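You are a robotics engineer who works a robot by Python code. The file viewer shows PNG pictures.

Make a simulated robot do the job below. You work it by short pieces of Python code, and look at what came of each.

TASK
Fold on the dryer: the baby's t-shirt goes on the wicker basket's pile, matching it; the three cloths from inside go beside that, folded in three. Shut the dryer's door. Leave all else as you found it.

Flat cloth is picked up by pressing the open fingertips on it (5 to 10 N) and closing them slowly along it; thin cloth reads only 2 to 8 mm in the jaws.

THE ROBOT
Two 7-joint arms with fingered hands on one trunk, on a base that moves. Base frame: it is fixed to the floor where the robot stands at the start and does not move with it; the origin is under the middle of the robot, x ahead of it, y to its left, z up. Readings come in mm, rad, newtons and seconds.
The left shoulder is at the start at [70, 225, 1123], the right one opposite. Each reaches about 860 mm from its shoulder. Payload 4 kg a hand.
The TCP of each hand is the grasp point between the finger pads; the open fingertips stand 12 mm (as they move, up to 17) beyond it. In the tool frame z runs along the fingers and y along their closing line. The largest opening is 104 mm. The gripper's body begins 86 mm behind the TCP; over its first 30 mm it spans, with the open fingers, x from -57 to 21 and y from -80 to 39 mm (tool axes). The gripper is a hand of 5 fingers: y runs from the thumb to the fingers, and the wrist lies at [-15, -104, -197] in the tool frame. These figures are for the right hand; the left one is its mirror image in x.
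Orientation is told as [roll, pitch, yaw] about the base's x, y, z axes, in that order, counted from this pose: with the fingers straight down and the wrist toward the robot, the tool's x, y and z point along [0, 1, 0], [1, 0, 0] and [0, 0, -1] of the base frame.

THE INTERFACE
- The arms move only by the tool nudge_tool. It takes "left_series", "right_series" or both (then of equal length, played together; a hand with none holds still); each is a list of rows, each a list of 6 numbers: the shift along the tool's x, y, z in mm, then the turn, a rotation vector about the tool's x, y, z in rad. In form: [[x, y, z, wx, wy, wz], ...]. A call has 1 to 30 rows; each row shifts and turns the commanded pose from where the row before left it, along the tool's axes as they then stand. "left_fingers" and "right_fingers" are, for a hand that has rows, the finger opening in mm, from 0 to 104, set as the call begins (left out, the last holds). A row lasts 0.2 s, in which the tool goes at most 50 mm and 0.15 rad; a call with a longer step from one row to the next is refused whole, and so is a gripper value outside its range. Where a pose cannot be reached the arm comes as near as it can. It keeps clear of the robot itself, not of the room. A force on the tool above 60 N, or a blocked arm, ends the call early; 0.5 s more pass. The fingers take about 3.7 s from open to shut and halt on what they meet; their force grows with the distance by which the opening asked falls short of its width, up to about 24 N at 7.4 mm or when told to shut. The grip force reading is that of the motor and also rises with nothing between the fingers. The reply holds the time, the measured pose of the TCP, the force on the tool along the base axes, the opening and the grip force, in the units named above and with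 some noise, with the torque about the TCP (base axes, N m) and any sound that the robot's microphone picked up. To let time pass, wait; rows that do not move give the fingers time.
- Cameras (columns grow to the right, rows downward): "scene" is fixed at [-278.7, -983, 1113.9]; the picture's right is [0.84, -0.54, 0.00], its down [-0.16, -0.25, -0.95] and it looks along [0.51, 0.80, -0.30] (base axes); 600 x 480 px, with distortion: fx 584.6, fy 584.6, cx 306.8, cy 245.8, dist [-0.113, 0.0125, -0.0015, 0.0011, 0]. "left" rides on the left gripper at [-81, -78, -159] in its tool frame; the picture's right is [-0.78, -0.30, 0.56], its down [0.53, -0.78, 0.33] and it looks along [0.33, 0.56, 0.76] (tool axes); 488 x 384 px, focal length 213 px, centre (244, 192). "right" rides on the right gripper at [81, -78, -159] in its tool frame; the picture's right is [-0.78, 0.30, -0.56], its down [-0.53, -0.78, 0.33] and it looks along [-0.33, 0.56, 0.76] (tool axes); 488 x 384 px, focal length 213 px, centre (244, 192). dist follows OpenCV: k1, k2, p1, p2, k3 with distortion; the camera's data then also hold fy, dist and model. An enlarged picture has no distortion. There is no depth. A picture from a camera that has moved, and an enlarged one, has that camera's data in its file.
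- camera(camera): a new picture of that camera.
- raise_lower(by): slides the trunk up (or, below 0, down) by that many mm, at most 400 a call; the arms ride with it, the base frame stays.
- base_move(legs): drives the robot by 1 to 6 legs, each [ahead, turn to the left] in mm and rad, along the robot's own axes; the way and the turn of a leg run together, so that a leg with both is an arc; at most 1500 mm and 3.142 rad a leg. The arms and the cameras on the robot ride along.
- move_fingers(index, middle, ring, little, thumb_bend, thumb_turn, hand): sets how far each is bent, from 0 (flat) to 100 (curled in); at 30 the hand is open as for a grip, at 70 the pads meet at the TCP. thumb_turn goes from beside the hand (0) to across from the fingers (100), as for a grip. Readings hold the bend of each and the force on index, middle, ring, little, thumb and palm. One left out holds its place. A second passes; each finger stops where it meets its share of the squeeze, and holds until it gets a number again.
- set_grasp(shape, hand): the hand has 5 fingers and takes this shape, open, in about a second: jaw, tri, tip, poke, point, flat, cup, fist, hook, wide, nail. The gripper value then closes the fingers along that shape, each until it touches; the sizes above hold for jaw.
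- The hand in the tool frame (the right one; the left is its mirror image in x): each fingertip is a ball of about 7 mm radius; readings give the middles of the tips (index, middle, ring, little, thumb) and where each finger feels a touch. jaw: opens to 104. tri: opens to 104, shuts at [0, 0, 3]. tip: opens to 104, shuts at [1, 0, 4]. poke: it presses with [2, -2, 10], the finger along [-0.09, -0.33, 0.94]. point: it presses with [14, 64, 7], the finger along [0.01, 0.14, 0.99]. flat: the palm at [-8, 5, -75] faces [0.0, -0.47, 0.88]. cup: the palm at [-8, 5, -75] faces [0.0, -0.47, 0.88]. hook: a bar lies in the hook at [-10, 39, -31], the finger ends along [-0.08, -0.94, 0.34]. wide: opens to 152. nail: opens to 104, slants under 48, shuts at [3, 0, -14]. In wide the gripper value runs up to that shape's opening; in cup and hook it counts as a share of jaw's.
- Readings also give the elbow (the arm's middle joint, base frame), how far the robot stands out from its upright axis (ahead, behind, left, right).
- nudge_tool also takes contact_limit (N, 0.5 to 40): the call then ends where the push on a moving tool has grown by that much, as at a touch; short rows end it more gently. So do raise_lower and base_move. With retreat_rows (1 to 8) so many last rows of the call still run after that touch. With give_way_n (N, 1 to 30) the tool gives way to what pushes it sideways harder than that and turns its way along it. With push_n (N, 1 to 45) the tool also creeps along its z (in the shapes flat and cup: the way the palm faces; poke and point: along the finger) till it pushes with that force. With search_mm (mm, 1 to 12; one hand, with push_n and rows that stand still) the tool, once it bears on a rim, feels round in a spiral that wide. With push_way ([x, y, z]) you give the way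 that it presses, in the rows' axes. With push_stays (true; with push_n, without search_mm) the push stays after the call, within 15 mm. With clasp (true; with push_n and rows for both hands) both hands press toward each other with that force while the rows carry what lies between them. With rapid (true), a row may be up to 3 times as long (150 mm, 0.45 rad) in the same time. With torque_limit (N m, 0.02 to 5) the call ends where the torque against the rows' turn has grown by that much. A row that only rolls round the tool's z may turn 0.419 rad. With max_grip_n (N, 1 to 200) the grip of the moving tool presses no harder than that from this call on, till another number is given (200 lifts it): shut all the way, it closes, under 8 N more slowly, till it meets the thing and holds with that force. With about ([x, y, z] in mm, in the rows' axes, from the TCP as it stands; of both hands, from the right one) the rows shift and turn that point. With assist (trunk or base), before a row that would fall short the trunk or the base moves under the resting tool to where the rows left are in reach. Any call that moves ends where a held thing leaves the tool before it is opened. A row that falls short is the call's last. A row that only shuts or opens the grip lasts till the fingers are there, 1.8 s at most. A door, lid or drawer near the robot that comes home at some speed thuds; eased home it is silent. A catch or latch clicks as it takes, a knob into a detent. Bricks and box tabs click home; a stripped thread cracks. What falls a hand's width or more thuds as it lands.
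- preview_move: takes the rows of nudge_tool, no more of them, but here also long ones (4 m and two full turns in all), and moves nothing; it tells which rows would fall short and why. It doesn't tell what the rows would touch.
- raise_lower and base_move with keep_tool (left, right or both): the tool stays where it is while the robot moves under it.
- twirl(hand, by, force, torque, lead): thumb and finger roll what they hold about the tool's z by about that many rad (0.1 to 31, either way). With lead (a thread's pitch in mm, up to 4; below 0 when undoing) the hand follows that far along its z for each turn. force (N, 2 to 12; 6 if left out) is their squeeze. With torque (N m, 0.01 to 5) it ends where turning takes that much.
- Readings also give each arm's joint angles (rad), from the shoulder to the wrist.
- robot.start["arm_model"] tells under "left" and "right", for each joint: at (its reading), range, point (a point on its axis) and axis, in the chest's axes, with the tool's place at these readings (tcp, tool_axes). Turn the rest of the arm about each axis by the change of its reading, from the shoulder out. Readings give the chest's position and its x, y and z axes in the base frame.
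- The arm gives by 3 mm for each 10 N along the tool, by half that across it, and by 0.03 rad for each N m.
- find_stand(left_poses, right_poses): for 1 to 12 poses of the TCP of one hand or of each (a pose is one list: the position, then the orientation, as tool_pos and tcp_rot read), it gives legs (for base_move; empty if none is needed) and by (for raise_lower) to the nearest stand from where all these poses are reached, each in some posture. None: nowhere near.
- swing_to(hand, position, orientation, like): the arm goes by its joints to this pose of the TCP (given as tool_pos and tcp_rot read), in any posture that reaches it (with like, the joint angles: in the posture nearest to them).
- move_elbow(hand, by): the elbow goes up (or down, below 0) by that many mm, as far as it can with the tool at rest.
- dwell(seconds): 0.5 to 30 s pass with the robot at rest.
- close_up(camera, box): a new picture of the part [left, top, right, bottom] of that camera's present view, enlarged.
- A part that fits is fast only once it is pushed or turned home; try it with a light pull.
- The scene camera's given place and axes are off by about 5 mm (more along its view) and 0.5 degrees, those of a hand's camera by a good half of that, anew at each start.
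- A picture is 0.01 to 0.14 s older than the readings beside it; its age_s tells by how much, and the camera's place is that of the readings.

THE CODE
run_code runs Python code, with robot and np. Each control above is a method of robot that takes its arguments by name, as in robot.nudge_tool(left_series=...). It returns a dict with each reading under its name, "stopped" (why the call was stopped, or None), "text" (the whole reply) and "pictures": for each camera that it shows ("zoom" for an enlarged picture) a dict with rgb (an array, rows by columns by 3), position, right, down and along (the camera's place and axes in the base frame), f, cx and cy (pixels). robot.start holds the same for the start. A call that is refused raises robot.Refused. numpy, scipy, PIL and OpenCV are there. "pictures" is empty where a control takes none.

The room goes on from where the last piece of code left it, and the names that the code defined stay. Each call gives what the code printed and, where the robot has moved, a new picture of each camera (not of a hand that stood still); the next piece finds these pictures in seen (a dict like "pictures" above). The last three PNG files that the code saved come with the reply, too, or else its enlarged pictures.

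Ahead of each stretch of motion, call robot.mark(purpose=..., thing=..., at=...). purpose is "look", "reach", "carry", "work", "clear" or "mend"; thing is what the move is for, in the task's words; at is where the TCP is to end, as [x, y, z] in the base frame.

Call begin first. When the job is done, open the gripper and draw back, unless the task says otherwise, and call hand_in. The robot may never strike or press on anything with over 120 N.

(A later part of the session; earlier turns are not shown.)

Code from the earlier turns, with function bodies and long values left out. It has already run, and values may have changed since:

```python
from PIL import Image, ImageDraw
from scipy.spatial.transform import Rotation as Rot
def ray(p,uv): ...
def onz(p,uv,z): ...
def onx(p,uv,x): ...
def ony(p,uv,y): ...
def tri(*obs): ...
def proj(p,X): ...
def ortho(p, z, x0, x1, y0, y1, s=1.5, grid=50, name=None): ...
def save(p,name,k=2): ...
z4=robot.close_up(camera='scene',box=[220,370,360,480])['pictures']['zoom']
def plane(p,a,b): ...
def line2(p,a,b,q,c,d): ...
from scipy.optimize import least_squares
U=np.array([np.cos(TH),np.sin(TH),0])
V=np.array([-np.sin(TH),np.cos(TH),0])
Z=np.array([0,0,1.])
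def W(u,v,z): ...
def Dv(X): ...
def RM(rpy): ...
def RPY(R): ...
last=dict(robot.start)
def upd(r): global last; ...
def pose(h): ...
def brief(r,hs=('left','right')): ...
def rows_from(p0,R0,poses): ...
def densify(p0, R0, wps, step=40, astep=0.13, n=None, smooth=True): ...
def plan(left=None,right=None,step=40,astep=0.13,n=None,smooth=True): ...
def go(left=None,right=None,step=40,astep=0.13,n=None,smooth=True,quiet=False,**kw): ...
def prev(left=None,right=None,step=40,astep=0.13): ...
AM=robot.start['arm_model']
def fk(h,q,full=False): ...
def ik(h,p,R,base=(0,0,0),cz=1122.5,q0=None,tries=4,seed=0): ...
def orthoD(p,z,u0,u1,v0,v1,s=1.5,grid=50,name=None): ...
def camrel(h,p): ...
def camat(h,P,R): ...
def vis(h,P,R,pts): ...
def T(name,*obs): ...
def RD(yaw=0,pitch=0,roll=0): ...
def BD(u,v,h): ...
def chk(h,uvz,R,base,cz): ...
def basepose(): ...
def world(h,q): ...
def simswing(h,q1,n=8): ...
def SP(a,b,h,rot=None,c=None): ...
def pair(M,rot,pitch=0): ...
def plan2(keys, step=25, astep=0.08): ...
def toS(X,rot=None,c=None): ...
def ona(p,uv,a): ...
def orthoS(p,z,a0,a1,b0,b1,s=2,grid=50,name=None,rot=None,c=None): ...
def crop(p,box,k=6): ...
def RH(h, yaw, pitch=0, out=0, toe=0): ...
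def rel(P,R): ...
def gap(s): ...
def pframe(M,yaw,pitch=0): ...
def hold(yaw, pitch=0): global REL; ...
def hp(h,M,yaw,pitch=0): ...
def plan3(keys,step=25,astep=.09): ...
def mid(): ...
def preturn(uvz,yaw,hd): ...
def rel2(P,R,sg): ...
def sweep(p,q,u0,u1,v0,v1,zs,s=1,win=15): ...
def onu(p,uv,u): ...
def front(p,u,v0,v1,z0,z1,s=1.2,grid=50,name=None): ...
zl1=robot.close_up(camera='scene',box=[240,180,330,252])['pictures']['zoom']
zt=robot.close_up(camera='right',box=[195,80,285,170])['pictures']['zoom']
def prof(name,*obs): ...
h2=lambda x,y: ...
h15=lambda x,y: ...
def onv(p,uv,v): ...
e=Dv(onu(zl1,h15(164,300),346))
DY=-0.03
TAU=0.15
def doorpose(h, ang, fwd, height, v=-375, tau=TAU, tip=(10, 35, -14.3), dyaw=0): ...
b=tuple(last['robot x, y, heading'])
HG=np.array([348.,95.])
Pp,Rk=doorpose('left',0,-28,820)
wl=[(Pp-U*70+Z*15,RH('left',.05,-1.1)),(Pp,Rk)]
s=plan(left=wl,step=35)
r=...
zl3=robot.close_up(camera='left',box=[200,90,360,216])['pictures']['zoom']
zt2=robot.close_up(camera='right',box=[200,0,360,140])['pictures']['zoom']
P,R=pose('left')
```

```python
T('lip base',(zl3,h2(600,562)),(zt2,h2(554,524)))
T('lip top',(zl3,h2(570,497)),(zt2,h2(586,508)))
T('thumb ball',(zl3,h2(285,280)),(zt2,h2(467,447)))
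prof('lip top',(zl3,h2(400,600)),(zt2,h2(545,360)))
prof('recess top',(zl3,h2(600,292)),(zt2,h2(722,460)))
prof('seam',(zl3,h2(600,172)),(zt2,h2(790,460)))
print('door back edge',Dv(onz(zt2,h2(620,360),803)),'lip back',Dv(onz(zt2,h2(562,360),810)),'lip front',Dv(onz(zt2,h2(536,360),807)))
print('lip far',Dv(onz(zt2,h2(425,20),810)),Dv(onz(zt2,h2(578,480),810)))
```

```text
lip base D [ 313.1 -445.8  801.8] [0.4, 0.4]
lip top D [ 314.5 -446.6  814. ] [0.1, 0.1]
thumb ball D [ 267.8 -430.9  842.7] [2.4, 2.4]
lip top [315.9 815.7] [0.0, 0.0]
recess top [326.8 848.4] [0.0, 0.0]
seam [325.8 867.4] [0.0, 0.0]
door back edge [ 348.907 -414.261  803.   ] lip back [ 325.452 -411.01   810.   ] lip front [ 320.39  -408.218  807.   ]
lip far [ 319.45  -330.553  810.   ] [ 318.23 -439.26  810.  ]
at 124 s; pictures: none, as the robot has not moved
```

```python
for nm,uv in [('MCP',(215,352)),('PIP',(410,245)),('PIPcap',(423,290)),('DIP',(476,240)),('DIPcap',(478,285)),('tip',(440,298)),('mPIP',(400,105)),('mDIP',(478,135))]:
    print(nm,[Dv(onz(zt2,h2(*uv),z)).round(1) for z in (820,835,850)])
zf=robot.close_up(camera='left',box=[150,130,260,240])['pictures']['zoom'];save(zf,'a.png',2)
print(last['text'][:900])
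```

```text
MCP [array([ 231.1, -387.8,  820. ]), array([ 223.6, -392.8,  835. ]), array([ 216.2, -397.8,  850. ])]
PIP [array([ 287.3, -379.1,  820. ]), array([ 276.5, -384.6,  835. ]), array([ 265.8, -390.1,  850. ])]
PIPcap [array([ 286.5, -389. ,  820. ]), array([ 275.8, -393.9,  835. ]), array([ 265.1, -398.8,  850. ])]
DIP [array([ 304.9, -382.3,  820. ]), array([ 293.1, -387.6,  835. ]), array([ 281.3, -392.9,  850. ])]
DIPcap [array([ 301.3, -391.6,  820. ]), array([ 289.7, -396.4,  835. ]), array([ 278.1, -401.1,  850. ])]
tip [array([ 290.1, -391.7,  820. ]), array([ 279.2, -396.4,  835. ]), array([ 268.3, -401.2,  850. ])]
mPIP [array([ 297.4, -351.1,  820. ]), array([ 286. , -358.2,  835. ]), array([ 274.7, -365.4,  850. ])]
mDIP [array([ 315. , -361.3,  820. ]), array([ 302.6, -367.8,  835. ]), array([ 290.2, -374.3,  850. ])]
time: 124.3
left_tool_pos: [368.1, -322.7, 783.5]
left_tcp_rot: [-0.003, -1.426, 0.159]
left_wrist_force: [-0.6, 1.3, 4.0]
left_moment: [0.0, 0.51, -0.49]
left_opening: 35.9
left_grip_force: 0.0
left_shape: fingers
left_bend: [59.0, 53.0, 58.0, 100.0, 74.0, 13.0]
left_finger forces: [0.0, 0.0, 0.1, 0.0, 0.0, 0.1]
left_fingertips: [[-8.8, 32.7, -15.9], [11.1, 36.8, -10.2], [27.8, 30.4, -15.1], [37.3, -9.8, -66.8], [-49.3, 48.7, -42.0]]
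left_joint angles: [1.119, 0.03, -2.049, 1.103, -1.026, -1.417, 2.419]
left_elbow: [-35.0, -180.0, 891.0]
right_tool_pos: [238.9, -510.2, 898.6]
right_tcp_rot: [-0.004, 0.496, 0.721]
right_wrist_force: [-1.2, -0.7, 0.2]
right_moment: [0.09, -0.23, 0.01]
right_opening: 32.2
right_grip_force: 0.1
right_shape: tip
right_bend: [57.0, 93.0, 95.0, 96.0, 58.0, 100.0]
right_finger forces: [0.1, 0.0, 0.0, 0.1, 0.0, 0.1]
right_fingertips: [[0.3, 24.3, 4.6], [-8.5, -2
at 124 s; pictures: a.png
```

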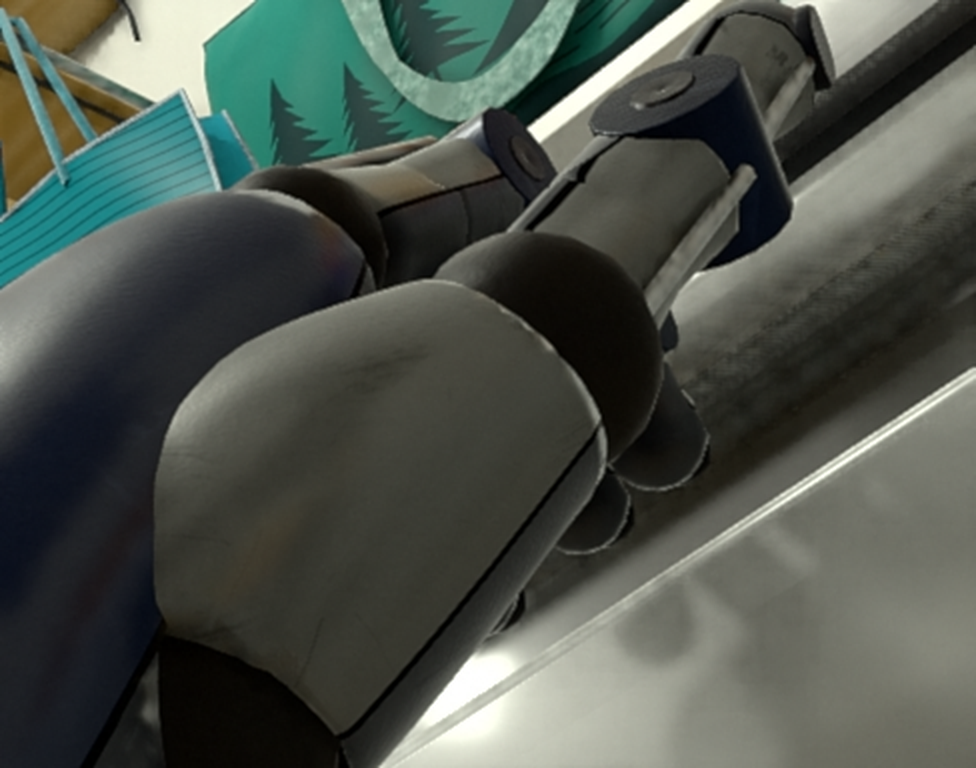

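```python
T('PIP cap',(zf,h2(530,158)),(zt2,h2(423,290)))
T('index tip',(zf,h2(660,440)),(zt2,h2(442,296)))
T('MCP',(zf,h2(310,240)),(zt2,h2(215,352)))
```

```text
PIP cap D [ 265.4 -398.8  849.6] [0.1, 0.1]
index tip D [ 290.7 -390.3  819.6] [1.1, 1.1]
MCP D [ 228.4 -390.   825.8] [0.4, 0.4]
at 124 s; pictures: none, as the robot has not moved
```

```python
def hookpose(ang,u,z,tau=-.08):
    R0h=RH('left',DY,-(np.pi/2-tau))@Rot.from_rotvec([0,0,.063]).as_matrix()
    tip=np.array([9.5,31.5,-15.5])
    p=np.array([u,-375.])-HG;c,s=np.cos(-ang),np.sin(-ang);p=np.array([[c,-s],[s,c]])@p+HG
    R=Rot.from_euler('z',-ang).as_matrix()@R0h;return W(p[0],p[1],z)-R@tip,R
P,R=hookpose(0,329,814);print(Dv(P+np.array(last['left_fingertips'])@R.T).round(1))
wl=[hookpose(0,303,823.5),hookpose(0,319,823.5),hookpose(0,329,815)]+[hookpose(a,329,815) for a in (.1,.2,.3)]
r=robot.preview_move(**plan(left=wl,step=20,smooth=False));print(r['text'][:500])
```

```text
[[ 328.  -393.3  814. ]
 [ 333.9 -373.9  819.8]
 [ 329.9 -356.7  814.1]
 [ 281.9 -343.2  770.6]
 [ 299.7 -433.9  825.3]]
every row is in reach
left fingertips at the last pose, as now bent (base frame): [[249.0, -324.0, 816.0], [257.0, -306.0, 821.0], [254.0, -288.0, 816.0], [208.0, -269.0, 772.0], [216.0, -362.0, 827.0]]
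at 124 s; pictures: scene
```

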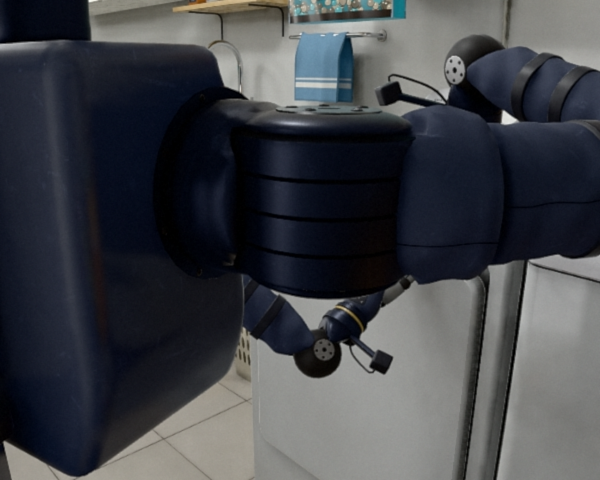

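```python
robot.mark(purpose='reach',thing="the dryer's door",at=list(hookpose(0,329,815)[0]))
r=go(left=[hookpose(0,303,823.5)],step=10,astep=.08)
def tips(h):
    P,R=pose(h);return Dv(P+np.array(last[h+'_fingertips'])@R.T).round(1)
r=go(left=[hookpose(0,319,823.5),hookpose(0,325,821),hookpose(0,330,815)],step=4,contact_limit=7);print(tips('left'));print(r['text'][:700])
zt2=robot.close_up(camera='right',box=[220,0,340,100])['pictures']['zoom'];zf=robot.close_up(camera='left',box=[170,130,290,230])['pictures']['zoom']
```

```text
t 125.5 stopped None
left [ 386.2 -316.6  792.4] D [ 320.6 -382.9  792.4] [ 2.417 -1.475 -2.258] F [-1.6, 1.7, 3.8] open 35.9 grip 0.0 ff [0.0, 0.0, 0.0, 0.0, 0.0, 0.1] elb [-35.0, -231.0, 862.0]
t 127.5 stopped None
left [ 408.9 -312.4  788.7] D [ 343.7 -383.   788.7] [ 2.477 -1.463 -2.32 ] F [-2.5, 1.3, 7.2] open 35.5 grip 1.4 ff [1.5, 0.0, 1.4, 0.0, 0.1, 0.1] elb [-32.0, -294.0, 849.0]
[[ 324.7 -392.6  821.4]
 [ 330.6 -373.9  825.2]
 [ 325.9 -356.2  821.2]
 [ 279.  -343.   775.8]
 [ 296.3 -433.9  830.3]]
time: 127.5
left_tool_pos: [408.9, -312.4, 788.7]
left_tcp_rot: [2.477, -1.463, -2.32]
left_wrist_force: [-2.5, 1.3, 7.2]
left_moment: [0.13, 0.63, -0.44]
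left_opening: 35.5
left_grip_force: 1.4
left_shape: fingers
left_bend: [58.0, 53.0, 57.0, 100.0, 74.0, 13.0]
left_finger forces: [1.5, 0.0, 1.4, 0.0, 0.1, 0.1]
left_fingertips: [[-7.9, 34.8, -15.8], [11.1, 36.8, -10.2], [28.4, 32.1, -15.8], [37.3, -9.8, -66.8], [-49.3, 48.7, -42.0]]
left_touch: [[-8.0, 28.8, -17.0], -, [28.3, 27.6, -16.3], -, -]
left_joint angles: [0.906, -0.281, -1.777, 0.26, -1.552, -1.361, 2.819]
left_elbow: [-32.0, -294.0, 849.0]
left hand out of reach, approached as far as the arm can: row 8 (row 8: the arm is stretch
at 128 s; pictures: scene, left, 158_zoom.png, 159_zoom.png
```

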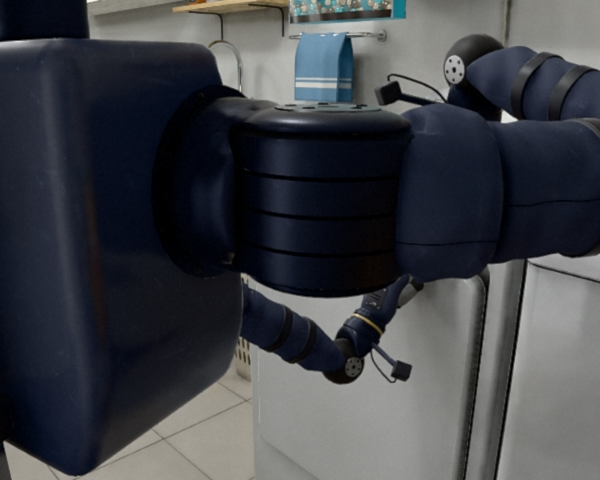

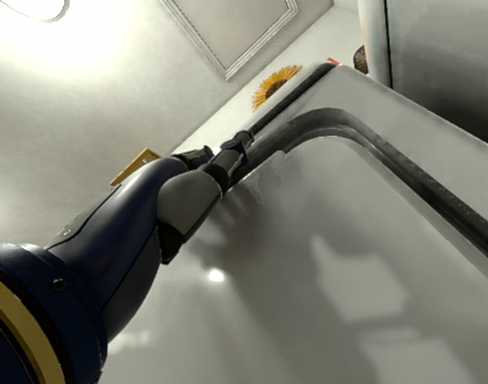

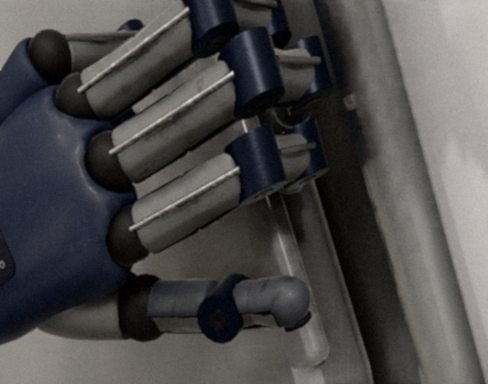

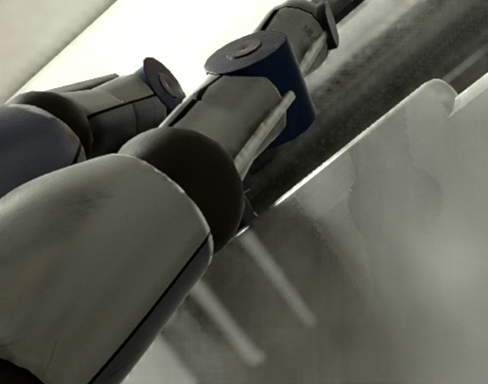

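```python
print(last['text'][600:1100])
r=upd(robot.raise_lower(by=-90,keep_tool='left'));brief(r);print(tips('left'),r['left_joint angles'],r.get('left_touch'))
```

```text
0, 849.0]
left hand out of reach, approached as far as the arm can: row 8 (row 8: the arm is stretched; short by 3.0 mm and 0.0 rad)
right_tool_pos: [238.3, -510.4, 898.8]
right_tcp_rot: [-0.005, 0.496, 0.721]
right_wrist_force: [-2.7, -1.0, 1.3]
right_moment: [0.11, -0.48, -0.06]
right_opening: 32.2
right_grip_force: 0.0
right_shape: tip
right_bend: [57.0, 93.0, 95.0, 96.0, 58.0, 100.0]
right_finger forces: [0.1, 0.1, 0.1, 0.0, 0.0, 0.0]
right_fingertips: [[0.3, 24.3, 4.6], [-8.5, -2.8, -47.8],
t 129.4 stopped None
left [ 408.5 -311.6  788.9] D [ 343.4 -382.1  788.9] [ 2.48  -1.461 -2.319] F [-1.4, -0.5, 1.7] open 35.9 grip 2.0 ff [0.3, 3.0, 0.1, 0.0, 0.1, 0.1] elb [-35.0, -192.0, 794.0]
right [ 238.4 -510.4  809.6] D [ 139.4 -545.8  809.6] [-0.004  0.496  0.721] F [-0.1, -0.1, 1.6] open 32.2 grip 0.0 ff [0.0, 0.1, 0.0, 0.0, 0.0, 0.1] elb [226.0, -820.0, 959.0]
[[ 324.5 -391.8  821.6]
 [ 329.4 -374.7  823.9]
 [ 325.5 -354.4  820.2]
 [ 278.6 -342.3  775.9]
 [ 296.2 -433.2  830.4]] [1.066, 0.002, -1.698, 0.918, -1.44, -1.265, 2.442] [None, [11.1, 58.0, -10.4], None, None, None]
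at 129 s; pictures: scene, right
```

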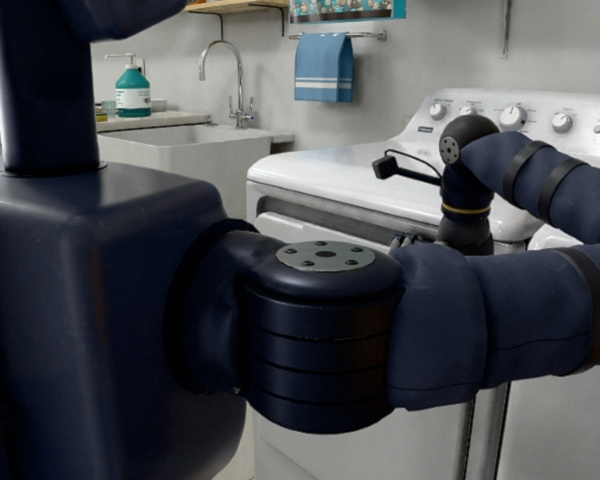

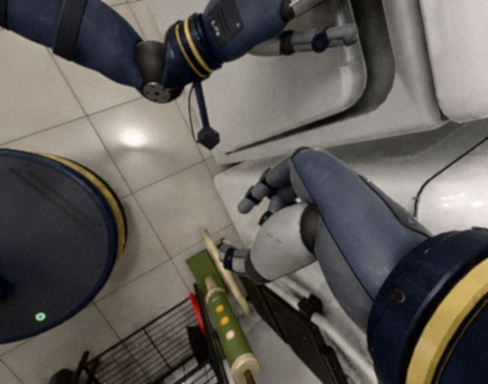

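```python
def touches(h):
    P,R=pose(h);return [None if t is None else Dv(P+R@np.array(t)).round(1).tolist() for t in (last.get(h+'_touch') or [])]
P,R=pose('left')
r=go(left=[(P+U*3.5-Z*3,R),(P+U*6-Z*7.5,R)],step=2.5,contact_limit=12);print(tips('left'),touches('left'))
```

```text
t 130.8 stopped None
left [ 415.4 -310.8  781.5] D [ 350.4 -382.6  781.5] [ 2.478 -1.464 -2.319] F [-1.8, 1.6, 5.6] open 35.9 grip 0.9 ff [0.9, 0.0, 0.7, 0.0, 0.0, 0.1] elb [-31.0, -204.0, 792.0]
[[ 331.5 -392.2  814.3]
 [ 338.  -374.2  817.1]
 [ 332.5 -354.8  812.8]
 [ 285.6 -342.7  768.6]
 [ 303.1 -433.6  823.2]] [[328.4, -391.5, 809.1], None, [333.2, -355.6, 808.3], None, None]
at 131 s; pictures: scene, left
```

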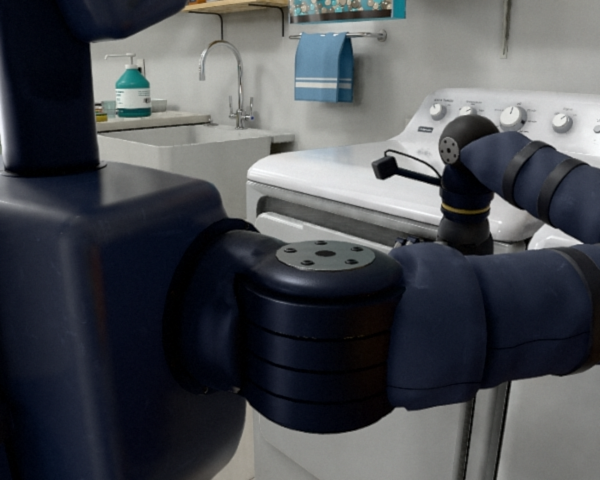

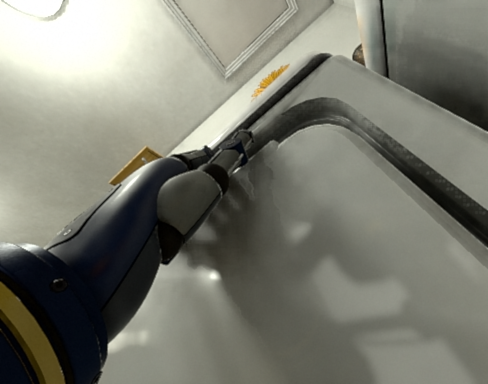

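```python
robot.mark(purpose='work',thing="the dryer's door",at=list(hookpose(.33,329,813)[0]))
r=upd(robot.move_fingers(hand='left',index=100,middle=100,ring=100));brief(r,['left']);print(tips('left'),touches('left'),r['left_bend'],r['left_fingertips'])
```

```text
t 132.0 stopped None
left [ 415.4 -310.8  785.9] D [ 350.4 -382.6  785.9] [ 2.491 -1.461 -2.332] F [-0.8, 0.8, 12.9] open 38.4 grip 5.4 ff [0.7, 8.7, 1.0, 0.0, 0.1, 0.1] elb [-31.0, -203.0, 794.0]
[[ 334.7 -392.2  812.5]
 [ 338.2 -373.6  811.9]
 [ 336.9 -353.9  812.8]
 [ 285.7 -342.7  772.8]
 [ 303.  -433.6  827.4]] [[334.4, -392.6, 807.4], [339.9, -374.2, 807.8], [336.9, -354.7, 807.5], None, None] [62.0, 63.0, 61.0, 100.0, 74.0, 13.0] [[-8.2, 28.4, -13.0], [10.4, 26.3, -10.1], [30.1, 26.1, -12.0], [37.3, -9.8, -66.8], [-49.3, 48.7, -42.0]]
at 132 s; pictures: scene, left
```

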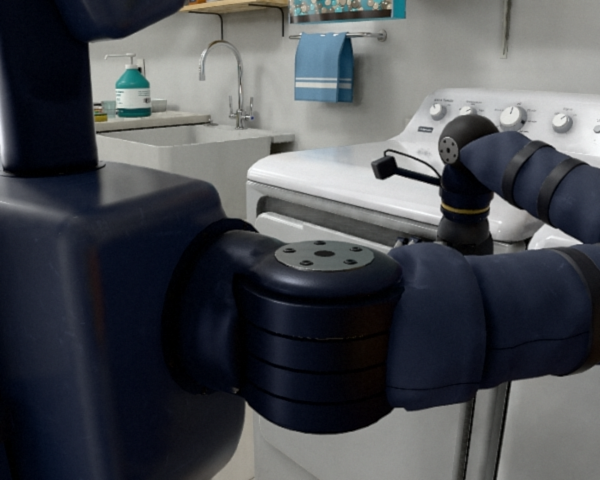

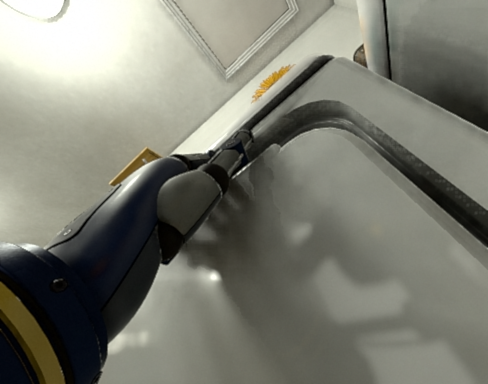

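```python
P,R=pose('left');n=W(np.cos(DY),np.sin(DY),0)
rows=[list(R.T@(-n*4-Z*.7))+[0,0,0]]*4+[list(R.T@(-n*4))+[0,0,0]]*6
r=upd(robot.nudge_tool(left_series=[[float(a) for a in x] for x in rows]));brief(r,['left']);print(tips('left'),touches('left'),r['left_bend']);print(r['text'][-300:])
zt2=robot.close_up(camera='right',box=[240,0,420,150])['pictures']['zoom']
```

```text
t 134.5 stopped None
left [ 394.8 -313.2  785.1] D [ 329.7 -381.1  785.1] [ 2.094 -1.492 -1.937] F [42.9, 5.2, 23.7] open 38.2 grip 23.1 ff [7.3, 34.0, 4.5, 0.1, 0.0, 0.0] elb [-48.0, -171.0, 791.0]
[[ 318.6 -393.5  818.3]
 [ 327.1 -374.5  816. ]
 [ 319.6 -353.2  818.5]
 [ 264.4 -341.2  775.2]
 [ 284.3 -432.2  828.6]] [[318.7, -393.4, 814.2], [323.4, -373.6, 812.9], [319.1, -353.1, 814.7], None, None] [55.0, 55.0, 55.0, 100.0, 74.0, 13.0]
about the tool's z of: [3.142, -1.396]
trunk travel left (down, up): [-449.0, 491.0]
robot x, y, heading: [-248.5, -540.5, 0.493]
stands out: [690.0, 270.0, 310.0, 540.0]
chest position: [-249.9, -542.9, 956.0]
chest axes: [[0.8815, 0.4723, -0.003], [-0.4723, 0.8815, 0.0021], [0.0037, -0.0004, 1.0]]
at 134 s; pictures: scene, right, left, 168_zoom.png
```

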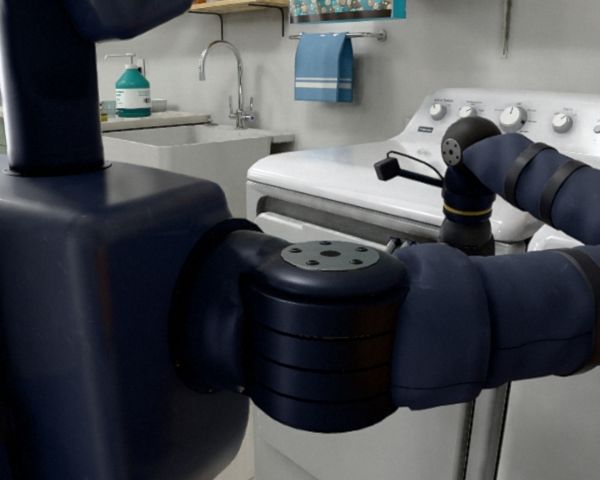

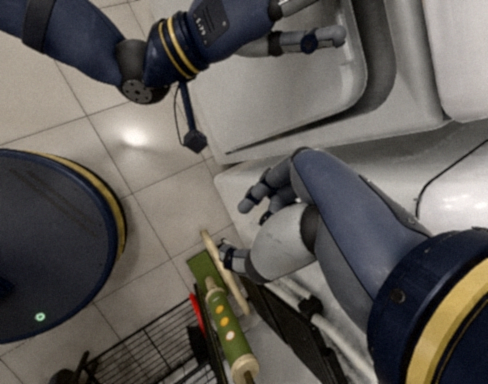

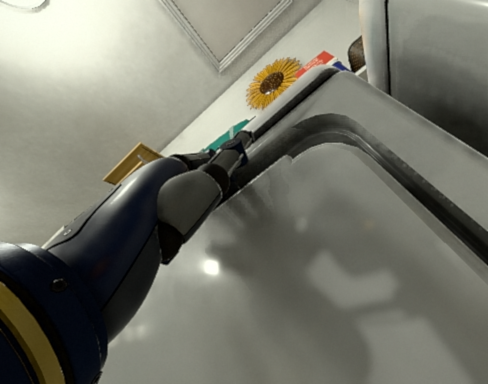

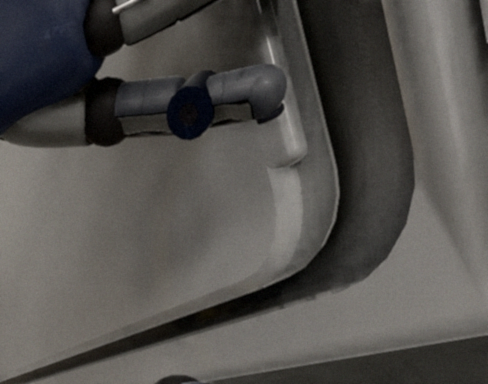

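```python
zl1b=robot.close_up(camera='scene',box=[240,180,330,252])['pictures']['zoom']
A=zl1['rgb'].astype(float);B=zl1b['rgb'].astype(float)
Image.fromarray(np.hstack([zl1['rgb'],zl1b['rgb'],np.clip(128+3*(B-A),0,255).astype(np.uint8)])).save('a.png')
zt3=robot.close_up(camera='right',box=[200,0,420,180])['pictures']['zoom']
Image.fromarray(np.hstack([orthoD(p,808,290,380,-520,-420,6,10) for p in (zt,zt3)])).save('b.png')
zl4=robot.close_up(camera='left',box=[260,90,488,330])['pictures']['zoom'];save(zl4,'c.png',2)
```

```text
at 134 s; pictures: a.png, b.png, c.png
```

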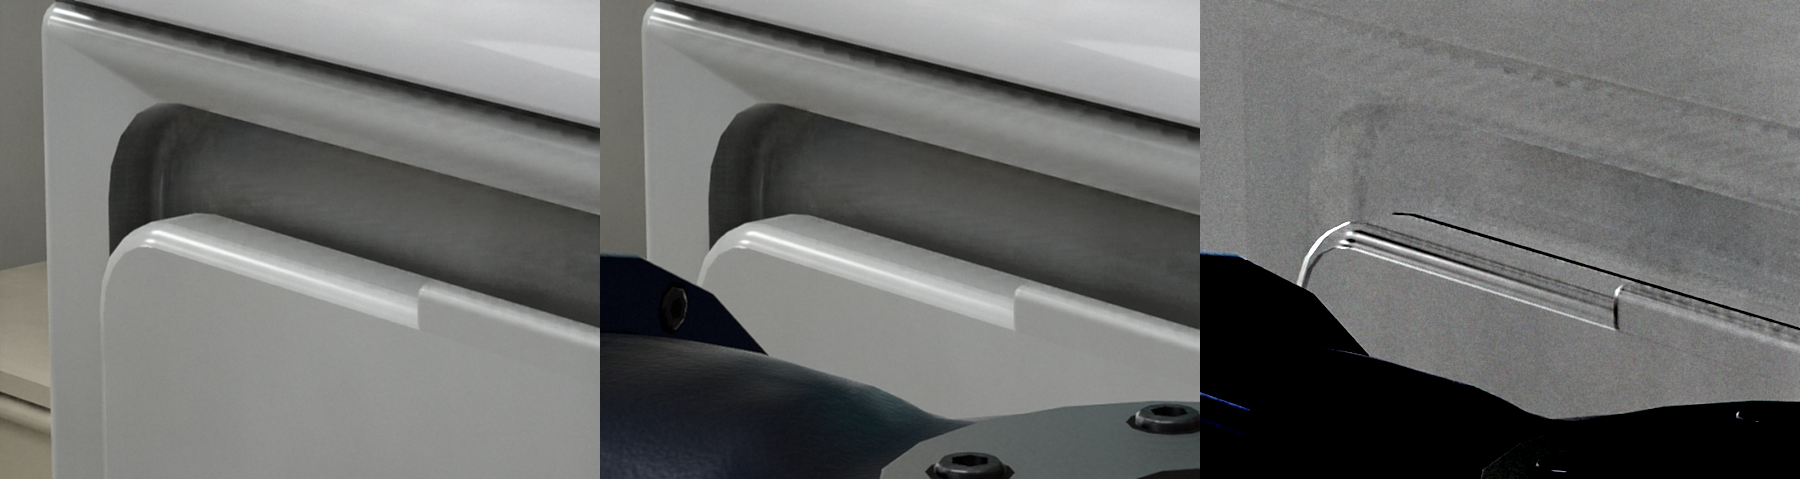

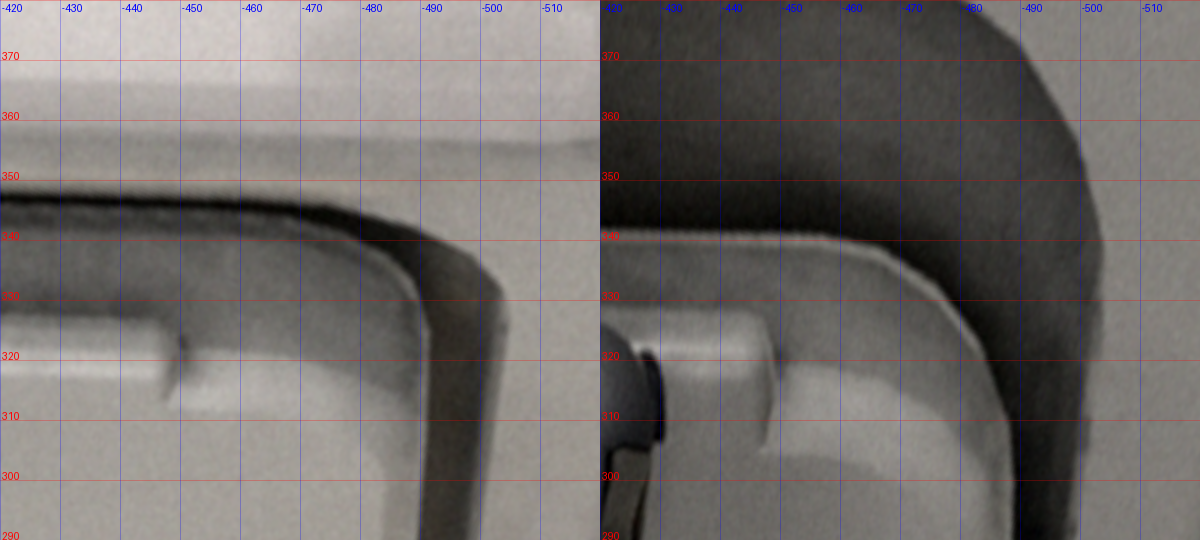

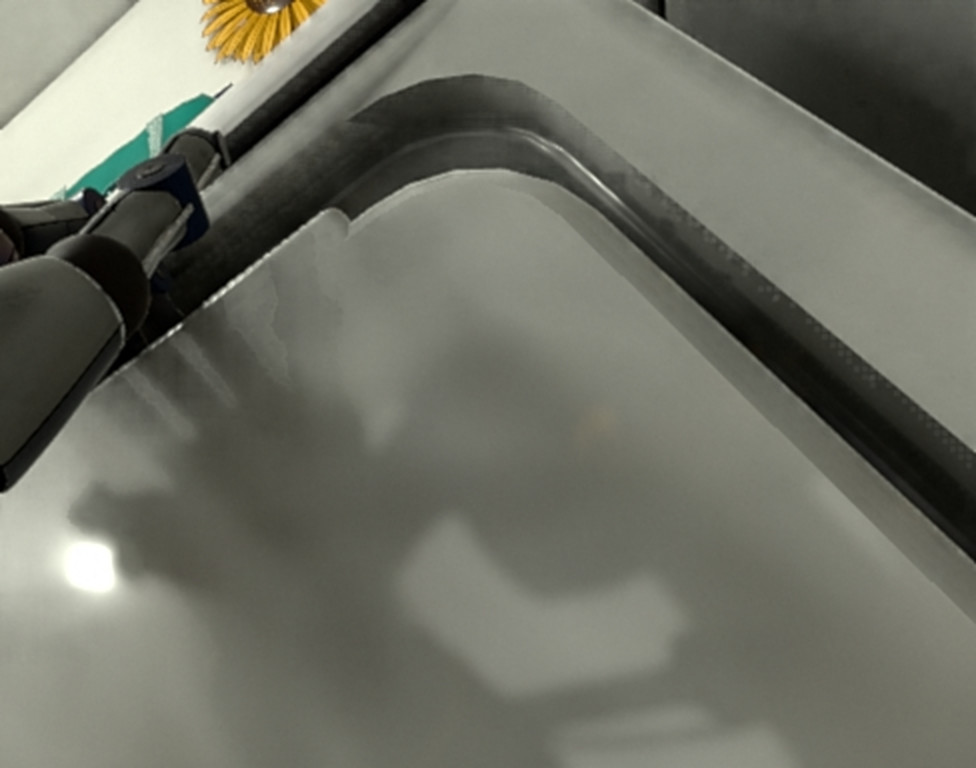

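```python
from scipy.ndimage import shift as nshift, gaussian_filter as gf
Ag=gf(A.mean(2),1);Bg=gf(B.mean(2),1)
def dshift(box,uv):
    x0,y0,x1,y1=box;X=onu(zl1,uv,340);d=(proj(zl1,X-U)-proj(zl1,X))[0];best=[]
    for t in np.arange(0,4,.05):
        S=nshift(Ag,(d[1]*t,d[0]*t),order=1)[y0:y1,x0:x1];E=S-Bg[y0:y1,x0:x1];best.append((np.var(E),t))
    return Dv(X).round(),round(min(best)[1],2)
for box in [(112,215,160,255),(200,205,260,232),(280,228,340,255),(360,250,410,275),(408,283,436,335),(470,285,530,315),(540,305,598,335)]:
    print(dshift(box,((box[0]+box[2])/2,(box[1]+box[3])/2)))
zb=robot.close_up(camera='scene',box=[235,400,335,480])['pictures']['zoom']
```

```text
(array([340.,  83., 790.]), np.float64(2.25))
(array([340.,  34., 805.]), np.float64(1.75))
(array([340.,  -6., 804.]), np.float64(1.7))
(array([340., -41., 804.]), np.float64(1.55))
(array([340., -58., 793.]), np.float64(1.65))
(array([340., -93., 802.]), np.float64(1.35))
(array([ 340., -123.,  802.]), np.float64(0.8))
at 134 s; pictures: 173_zoom.png
```

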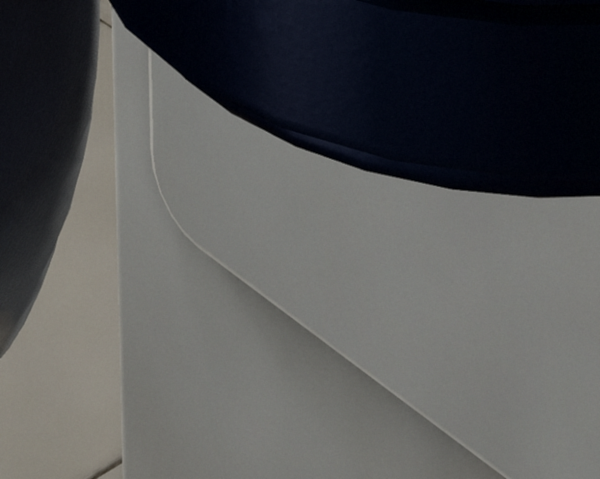

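```python
z4b=robot.close_up(camera='scene',box=[220,370,360,480])['pictures']['zoom']
A4=gf(z4['rgb'].astype(float).mean(2),1);B4=gf(z4b['rgb'].astype(float).mean(2),1)
for y in (215,230,245):
    print(y,'door edge',np.argmax(A4[y-3:y+4,160:195].mean(0)),np.argmax(B4[y-3:y+4,160:195].mean(0)),'cabinet edge',np.argmax(np.abs(np.diff(A4[y-3:y+4,135:155].mean(0)))),np.argmax(np.abs(np.diff(B4[y-3:y+4,135:155].mean(0)))))
X=onu(z4,(173,230),340);print(Dv(X),proj(z4,X-U)-proj(z4,X))
```

```text
215 door edge 13 10 cabinet edge 9 9
230 door edge 13 10 cabinet edge 9 9
245 door edge 14 11 cabinet edge 10 9
[340.    109.389 229.993] [[-1.273  0.661]]
at 134 s; pictures: 174_zoom.png
```

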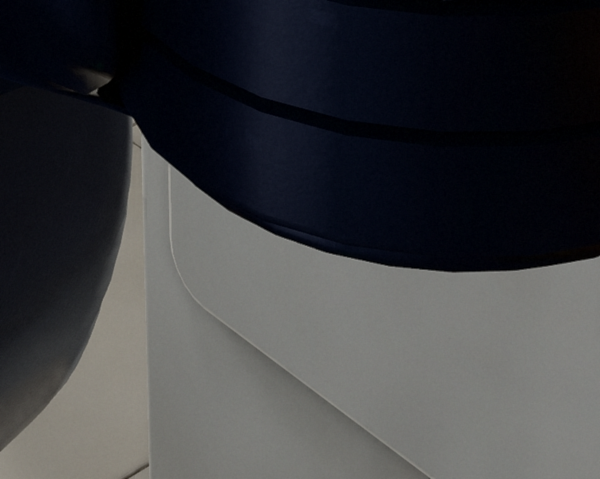

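```python
P,R=pose('left')
robot.mark(purpose='mend',thing="the dryer's door",at=list(P-n*90+Z*30))
def wrows(R,ds): return [[float(a) for a in list(R.T@d)+[0,0,0]] for d in ds]
r=upd(robot.nudge_tool(left_series=wrows(R,[n*6+Z*2]*3)));brief(r,['left']);print(tips('left'))
r=upd(robot.nudge_tool(left_series=wrows(R,[Z*2,Z*2,Z*2,Z*2,Z*1,-n*2,-n*4,-n*8,-n*15,-n*25,-n*25]),left_fingers=104));brief(r,['left']);print(tips('left'),r['left_shape'],r['left_fingertips'])
```

```text
t 135.6 stopped None
left [ 388.2 -316.8  785.5] D [ 322.5 -383.4  785.5] [ 2.538 -1.457 -2.379] F [-14.1, -0.2, 2.7] open 40.0 grip 6.1 ff [7.6, 0.6, 4.1, 0.1, 0.1, 0.0] elb [-46.0, -181.0, 787.0]
[[ 305.6 -393.9  807.5]
 [ 307.3 -374.4  800.1]
 [ 308.2 -354.7  810.7]
 [ 257.9 -343.6  771.9]
 [ 274.9 -434.3  826.8]]
t 138.3 stopped None
left [ 314.7 -327.5  790.2] D [ 248.3 -380.3  790.2] [ 2.48  -1.468 -2.32 ] F [-0.2, 1.7, 4.6] open 39.9 grip 0.1 ff [0.1, 0.1, 0.0, 0.0, 0.0, 0.0] elb [-84.0, -132.0, 777.0]
[[ 228.9 -389.3  821. ]
 [ 234.5 -372.6  827.2]
 [ 230.2 -353.5  821.5]
 [ 217.8 -334.1  812.2]
 [ 201.3 -431.2  832.1]] hook [[-7.5, 32.8, -16.6], [9.7, 37.5, -11.0], [28.3, 31.0, -16.3], [46.7, 21.6, -30.0], [-49.3, 48.7, -42.0]]
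at 138 s; pictures: scene, left
```

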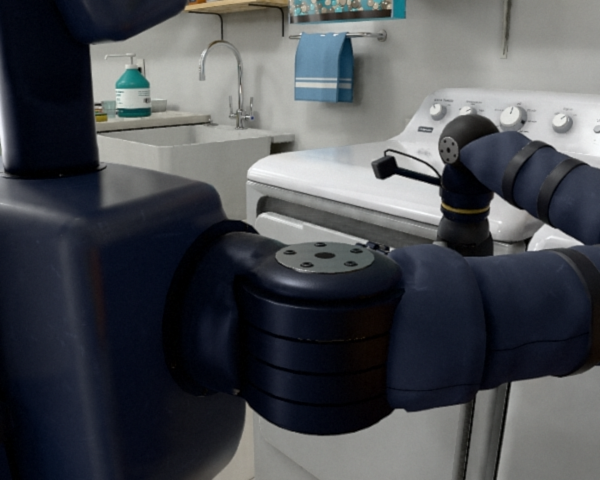

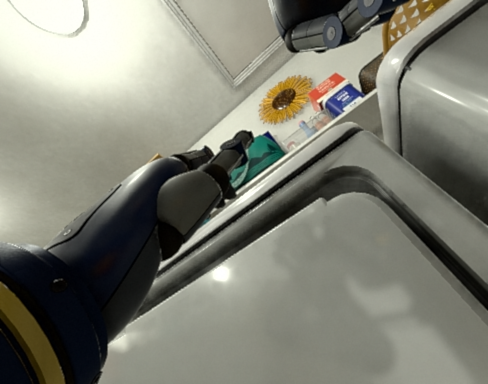

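```python
HG=np.array([335.,-490.])
def hookR(ang,fwd,z,v=-112,tau=-.08):
    # fwd: fingertip centre behind the door's face (face at u=313 for v=-446)
    R0h=RH('right',DY,-(np.pi/2-tau))@Rot.from_rotvec([0,0,-.05]).as_matrix()
    tip=np.array([-10,32,-16.])
    p=np.array([313+.03*(v+446)+fwd,v])-HG;c,s=np.cos(ang),np.sin(ang);p=np.array([[c,-s],[s,c]])@p+HG
    R=Rot.from_euler('z',ang).as_matrix()@R0h;return W(p[0],p[1],z)-R@tip,R
def prebase(P,R,tb):
    # the pose to take now so that it is (P,R) once the base stands at tb (u,v,heading)
    bp=basepose();Rz=Rot.from_euler('z',bp[2]-tb[2]).as_matrix();return Rz@(np.array(P)-W(tb[0],tb[1],0))+W(bp[0],bp[1],0),Rz@R
TB=(-345,75,-.12)
wr=[prebase(*hookR(0,-85,826),TB)]
wl=[prebase(W(110,230,830),RH('left',-.85,-.55),TB)]
print(Dv(wr[0][0]),Dv(wl[0][0]))
s=plan(left=wl,right=wr,step=35,astep=.14);print(gap(s));r=robot.preview_move(**s);print(r['text'][:500])
```

```text
[ 277.407 -399.351  794.923] [   5.631 -155.711  830.   ]
[106. 114. 120. 129. 139. 150. 145. 142. 147. 161. 179. 185. 195. 207. 222. 241.]
every row is in reach
left fingertips at the last pose, as now bent (base frame): [[52.0, -164.0, 862.0], [62.0, -148.0, 859.0], [59.0, -129.0, 860.0], [48.0, -107.0, 866.0], [43.0, -204.0, 891.0]]
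right fingertips at the last pose, as now bent (base frame): [[349.0, -339.0, 819.0], [313.0, -375.0, 787.0], [317.0, -393.0, 785.0], [317.0, -406.0, 784.0], [353.0, -340.0, 771.0]]
at 138 s; pictures: scene
```

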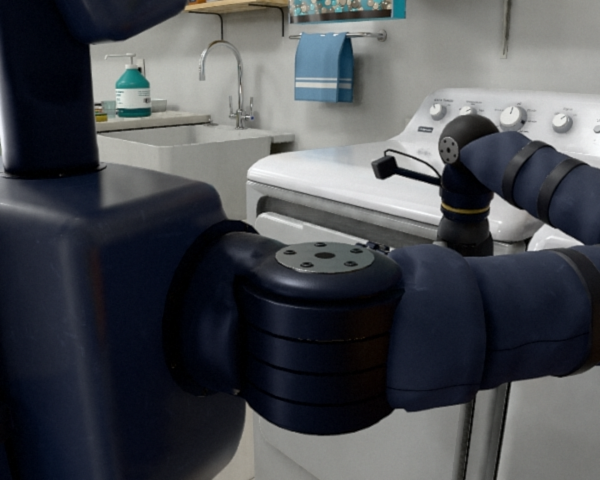

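```python
wr=[prebase(*hookR(0,-120,826),TB)]
robot.mark(purpose='reach',thing="the dryer's door",at=list(hookR(0,18,813)[0]))
r=go(left=wl,right=wr,step=35,astep=.14);assert not r['stopped'];print(r['left_joint angles'],r['right_joint angles'])
r=upd(robot.set_grasp(shape='hook',hand='right'));r=upd(robot.move_fingers(hand='right',little=100))
def drive(tb,back=False):
    bp=basepose();d=np.array(tb[:2])-bp[:2];h=np.arctan2(d[1],d[0]);L=np.linalg.norm(d)
    if back: h+=np.pi;L=-L
    wrap=lambda a:float((a+np.pi)%(2*np.pi)-np.pi)
    legs=[l for l in [[0,wrap(h-bp[2])],[float(L),0],[0,wrap(tb[2]-h)]] if abs(l[0])>1 or abs(l[1])>.02];print(legs)
    r=upd(robot.base_move(legs=legs));brief(r);print('base',basepose());return r
r=upd(robot.base_move(legs=[[0,float(np.pi/2-basepose()[2])]]));print(basepose(),r['stopped'])
```

```text
t 142.8 stopped None
left [  34.9 -151.5  829.5] D [   6.1 -155.3  829.5] [ 0.003 -0.552 -0.236] F [-0.6, -1.0, 1.7] open 39.9 grip 0.1 ff [0.0, 0.1, 0.0, 0.0, 0.0, 0.0] elb [-450.0, -18.0, 947.0]
right [ 319.2 -361.8  794.5] D [ 246.4 -414.8  794.5] [-2.601 -1.477 -3.101] F [1.2, 2.3, 4.7] open 32.2 grip 0.1 ff [0.0, 0.1, 0.0, 0.0, 0.1, 0.0] elb [188.0, -775.0, 780.0]
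[1.922, 1.623, -1.96, 2.419, 1.333, -0.37, 0.208] [0.874, 0.665, -1.571, 1.747, -1.489, -1.415, 2.082]
[-350.697 -484.549    0.994] stopped in leg 1: the robot was blocked (the scanner: something stands in an arm's way); the commanded pose is now the measured one
at 152 s; pictures: scene, right, left
```

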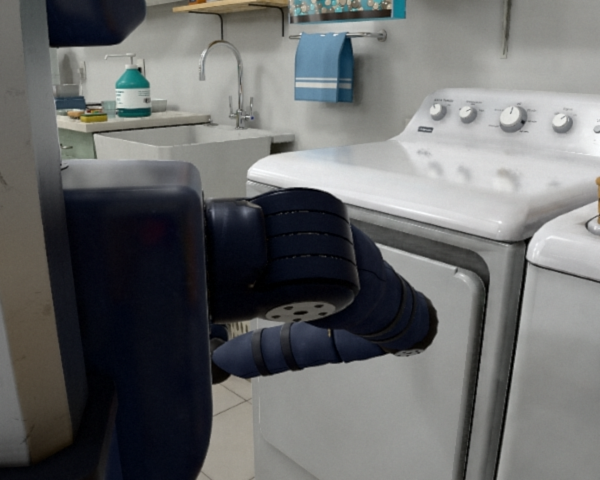

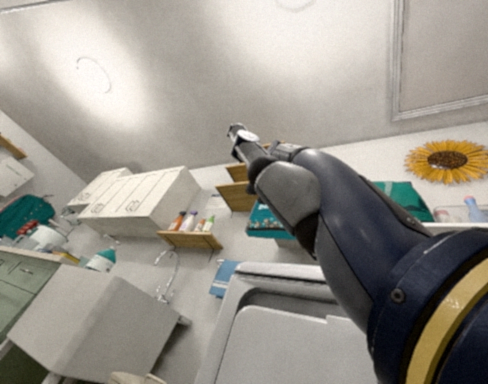

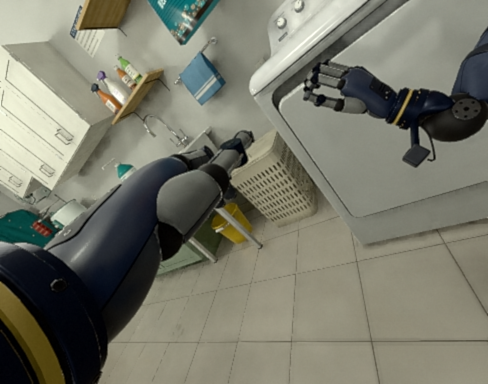

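```python
brief(r);print(Dv(r['left_elbow']),Dv(r['right_elbow']),r['stands out']);print(r['text'][-500:])
r=upd(robot.move_elbow(hand='left',by=-260));brief(r);print(Dv(r['left_elbow']),r['left_joint angles'],r['stands out'])
```

```text
t 152.0 stopped stopped in leg 1: the robot was blocked (the scanner: something stands in an arm's way); the commanded pose is now the measured one
left [-280.9  -58.   829.6] D [-286.8   -4.8  829.6] [ 0.004 -0.552  0.457] F [-1.7, -1.0, 1.9] open 39.9 grip 0.0 ff [0.0, 0.0, 0.0, 0.0, 0.1, 0.0] elb [-740.0, -265.0, 947.0]
right [ 72.5 -38.5 794.7] D [ 64.1 -51.3 794.7] [-2.599 -1.477 -2.41 ] F [0.0, 2.3, 4.9] open 35.9 grip 0.1 ff [0.0, 0.0, 0.0, 0.0, 0.0, 0.0] elb [235.0, -440.0, 780.0]
[-776.366 -122.805  947.   ] [ 149.102 -476.019  780.   ] [590.0, 270.0, 620.0, 480.0]
gles: [0.874, 0.665, -1.569, 1.749, -1.491, -1.414, 2.082]
right_elbow: [235.0, -440.0, 780.0]
trunk travel left (down, up): [-449.0, 491.0]
robot x, y, heading: [-254.5, -541.3, 1.181]
stands out: [590.0, 270.0, 620.0, 480.0]
chest position: [-253.0, -542.3, 954.0]
chest axes: [[0.3775, 0.926, -0.0001], [-0.926, 0.3775, -0.0001], [0.0, 0.0001, 1.0]]
stops so far: 1
stopped in leg 1: the robot was blocked (the scanner: something stands in an arm's way); the commanded pose is now the measured one
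t 153.4 stopped None
left [-281.2  -57.9  829.2] D [-287.1   -4.6  829.2] [ 0.005 -0.55   0.457] F [-2.8, -0.5, 1.2] open 39.9 grip 0.0 ff [0.0, 0.0, 0.0, 0.0, 0.1, 0.0] elb [-739.0, -265.0, 934.0]
right [ 72.4 -38.4 794.5] D [ 64.  -51.2 794.5] [-2.595 -1.477 -2.414] F [-0.6, 1.7, 4.9] open 35.9 grip 0.2 ff [0.1, 0.0, 0.0, 0.1, 0.0, 0.1] elb [235.0, -441.0, 778.0]
[-775.383 -122.991  934.   ] [2.395, 1.646, -2.409, 2.421, 1.349, -0.412, 0.182] [590.0, 270.0, 620.0, 480.0]
at 153 s; pictures: scene
```

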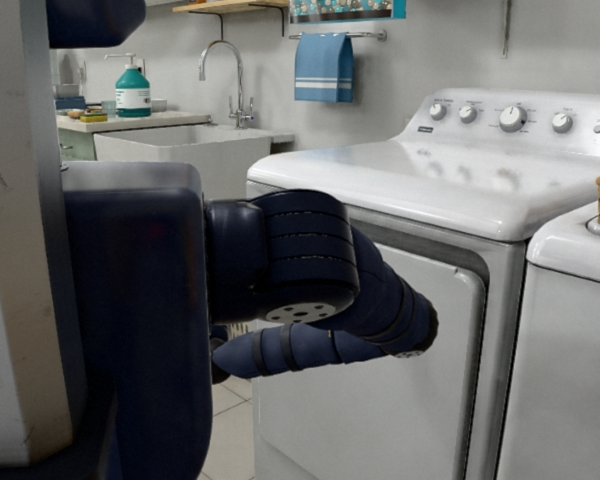

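```python
b=tuple(last['robot x, y, heading']);cz=last['chest position'][2]
Pt,Rt=prebase(W(130,230,800),RH('left',-.7,-.6),TB)
def ikn(h,p,R,qn,w=6,base=None,czz=None):
    # solution nearest to the posture qn
    base=tuple(last['robot x, y, heading']) if base is None else base;czz=last['chest position'][2] if czz is None else czz
    Rb=Rot.from_euler('z',base[2]).as_matrix();o=np.array([base[0],base[1],czz]);pl=Rb.T@(np.array(p)-o);Rl=Rb.T@R;rg=np.array(AM[h]['range']);qn=np.array(qn,float)
    def f(q):
        P,RR=fk(h,q);return np.r_[(P-pl),300*Rot.from_matrix(RR@Rl.T).as_rotvec(),w*(q-qn)*[1,2,1,.2,.3,.3,.3]]
    s=least_squares(f,np.clip(qn,rg[:,0]+.07,rg[:,1]-.07),bounds=(rg[:,0]+.06,rg[:,1]-.06));q=s.x
    return q,np.linalg.norm(f(q)[:6]),Dv(Rb@fk(h,q,True)[2][3]+o)
q1,e,el=ikn('left',Pt,Rt,[.2,.5,-.4,2.2,1,-.8,.3]);print(q1,e,el);simswing('left',q1)
```

```text
[ 0.032  0.55   0.266  2.452  1.043 -1.205 -0.113] 0.14645800636057835 [-634.059 -183.119  675.083]
0.00 tcp [-286.   -5.  830.] elbow [-775. -122.  934.] wrist [-475.  -42.  943.]
0.12 tcp [-275.  -11.  825.] elbow [-755.  -94.  964.] wrist [-447.  -47.  962.]
0.25 tcp [-248.  -30.  823.] elbow [-722.  -61.  969.] wrist [-412.  -59.  972.]
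0.38 tcp [-214.  -57.  826.] elbow [-686.  -31.  948.] wrist [-380.  -75.  976.]
0.50 tcp [-185.  -83.  837.] elbow [-653.  -16.  904.] wrist [-360.  -88.  977.]
0.62 tcp [-170.  -92.  853.] elbow [-629.  -20.  843.] wrist [-357.  -91.  976.]
0.75 tcp [-174.  -76.  862.] elbow [-617.  -50.  777.] wrist [-373.  -82.  966.]
0.88 tcp [-208.  -35.  848.] elbow [-619. -106.  717.] wrist [-409.  -66.  942.]
1.00 tcp [-279.    9.  800.] elbow [-633. -184.  675.] wrist [-466.  -57.  904.]
at 153 s; pictures: none, as the robot has not moved
```

```python
robot.mark(purpose='mend',thing="the dryer's door",at=list(Pt))
def swing(h,P,R,q):
    r=upd(robot.swing_to(hand=h,position=[float(a) for a in P],orientation=[float(a) for a in RPY(R)],like=[float(a) for a in q]));brief(r,[h]);print(r[h+'_joint angles'],'elbow',Dv(r[h+'_elbow']).round(),r['stands out']);return r
r=swing('left',Pt,Rt,q1)
robot.mark(purpose='reach',thing="the dryer's door",at=list(hookR(0,18,813)[0]))
r=upd(robot.base_move(legs=[[0,float(1.55-basepose()[2])]]));print(basepose(),r['stopped'])
orthoD(robot.camera(camera='left')['pictures']['left'],0,-1000,700,-400,1300,.5,100,'a.png');
```

```text
t 159.0 stopped None
left [-277.4  -42.1  799.8] D [-280.4   10.2  799.8] [ 0.    -0.602  0.597] F [1.2, -1.5, 2.2] open 39.9 grip 0.1 ff [0.1, 0.0, 0.1, 0.0, 0.0, 0.1] elb [-728.0, -272.0, 859.0]
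[-0.194, 1.281, 0.112, 2.443, 0.897, -0.532, 0.442] elbow [-766. -132.  859.] [590.0, 270.0, 620.0, 480.0]
[-350.697 -484.549    0.994] stopped in leg 1: the robot was blocked (the scanner: something stands in an arm's way); the commanded pose is now the measured one
at 161 s; pictures: scene, left, a.png
```

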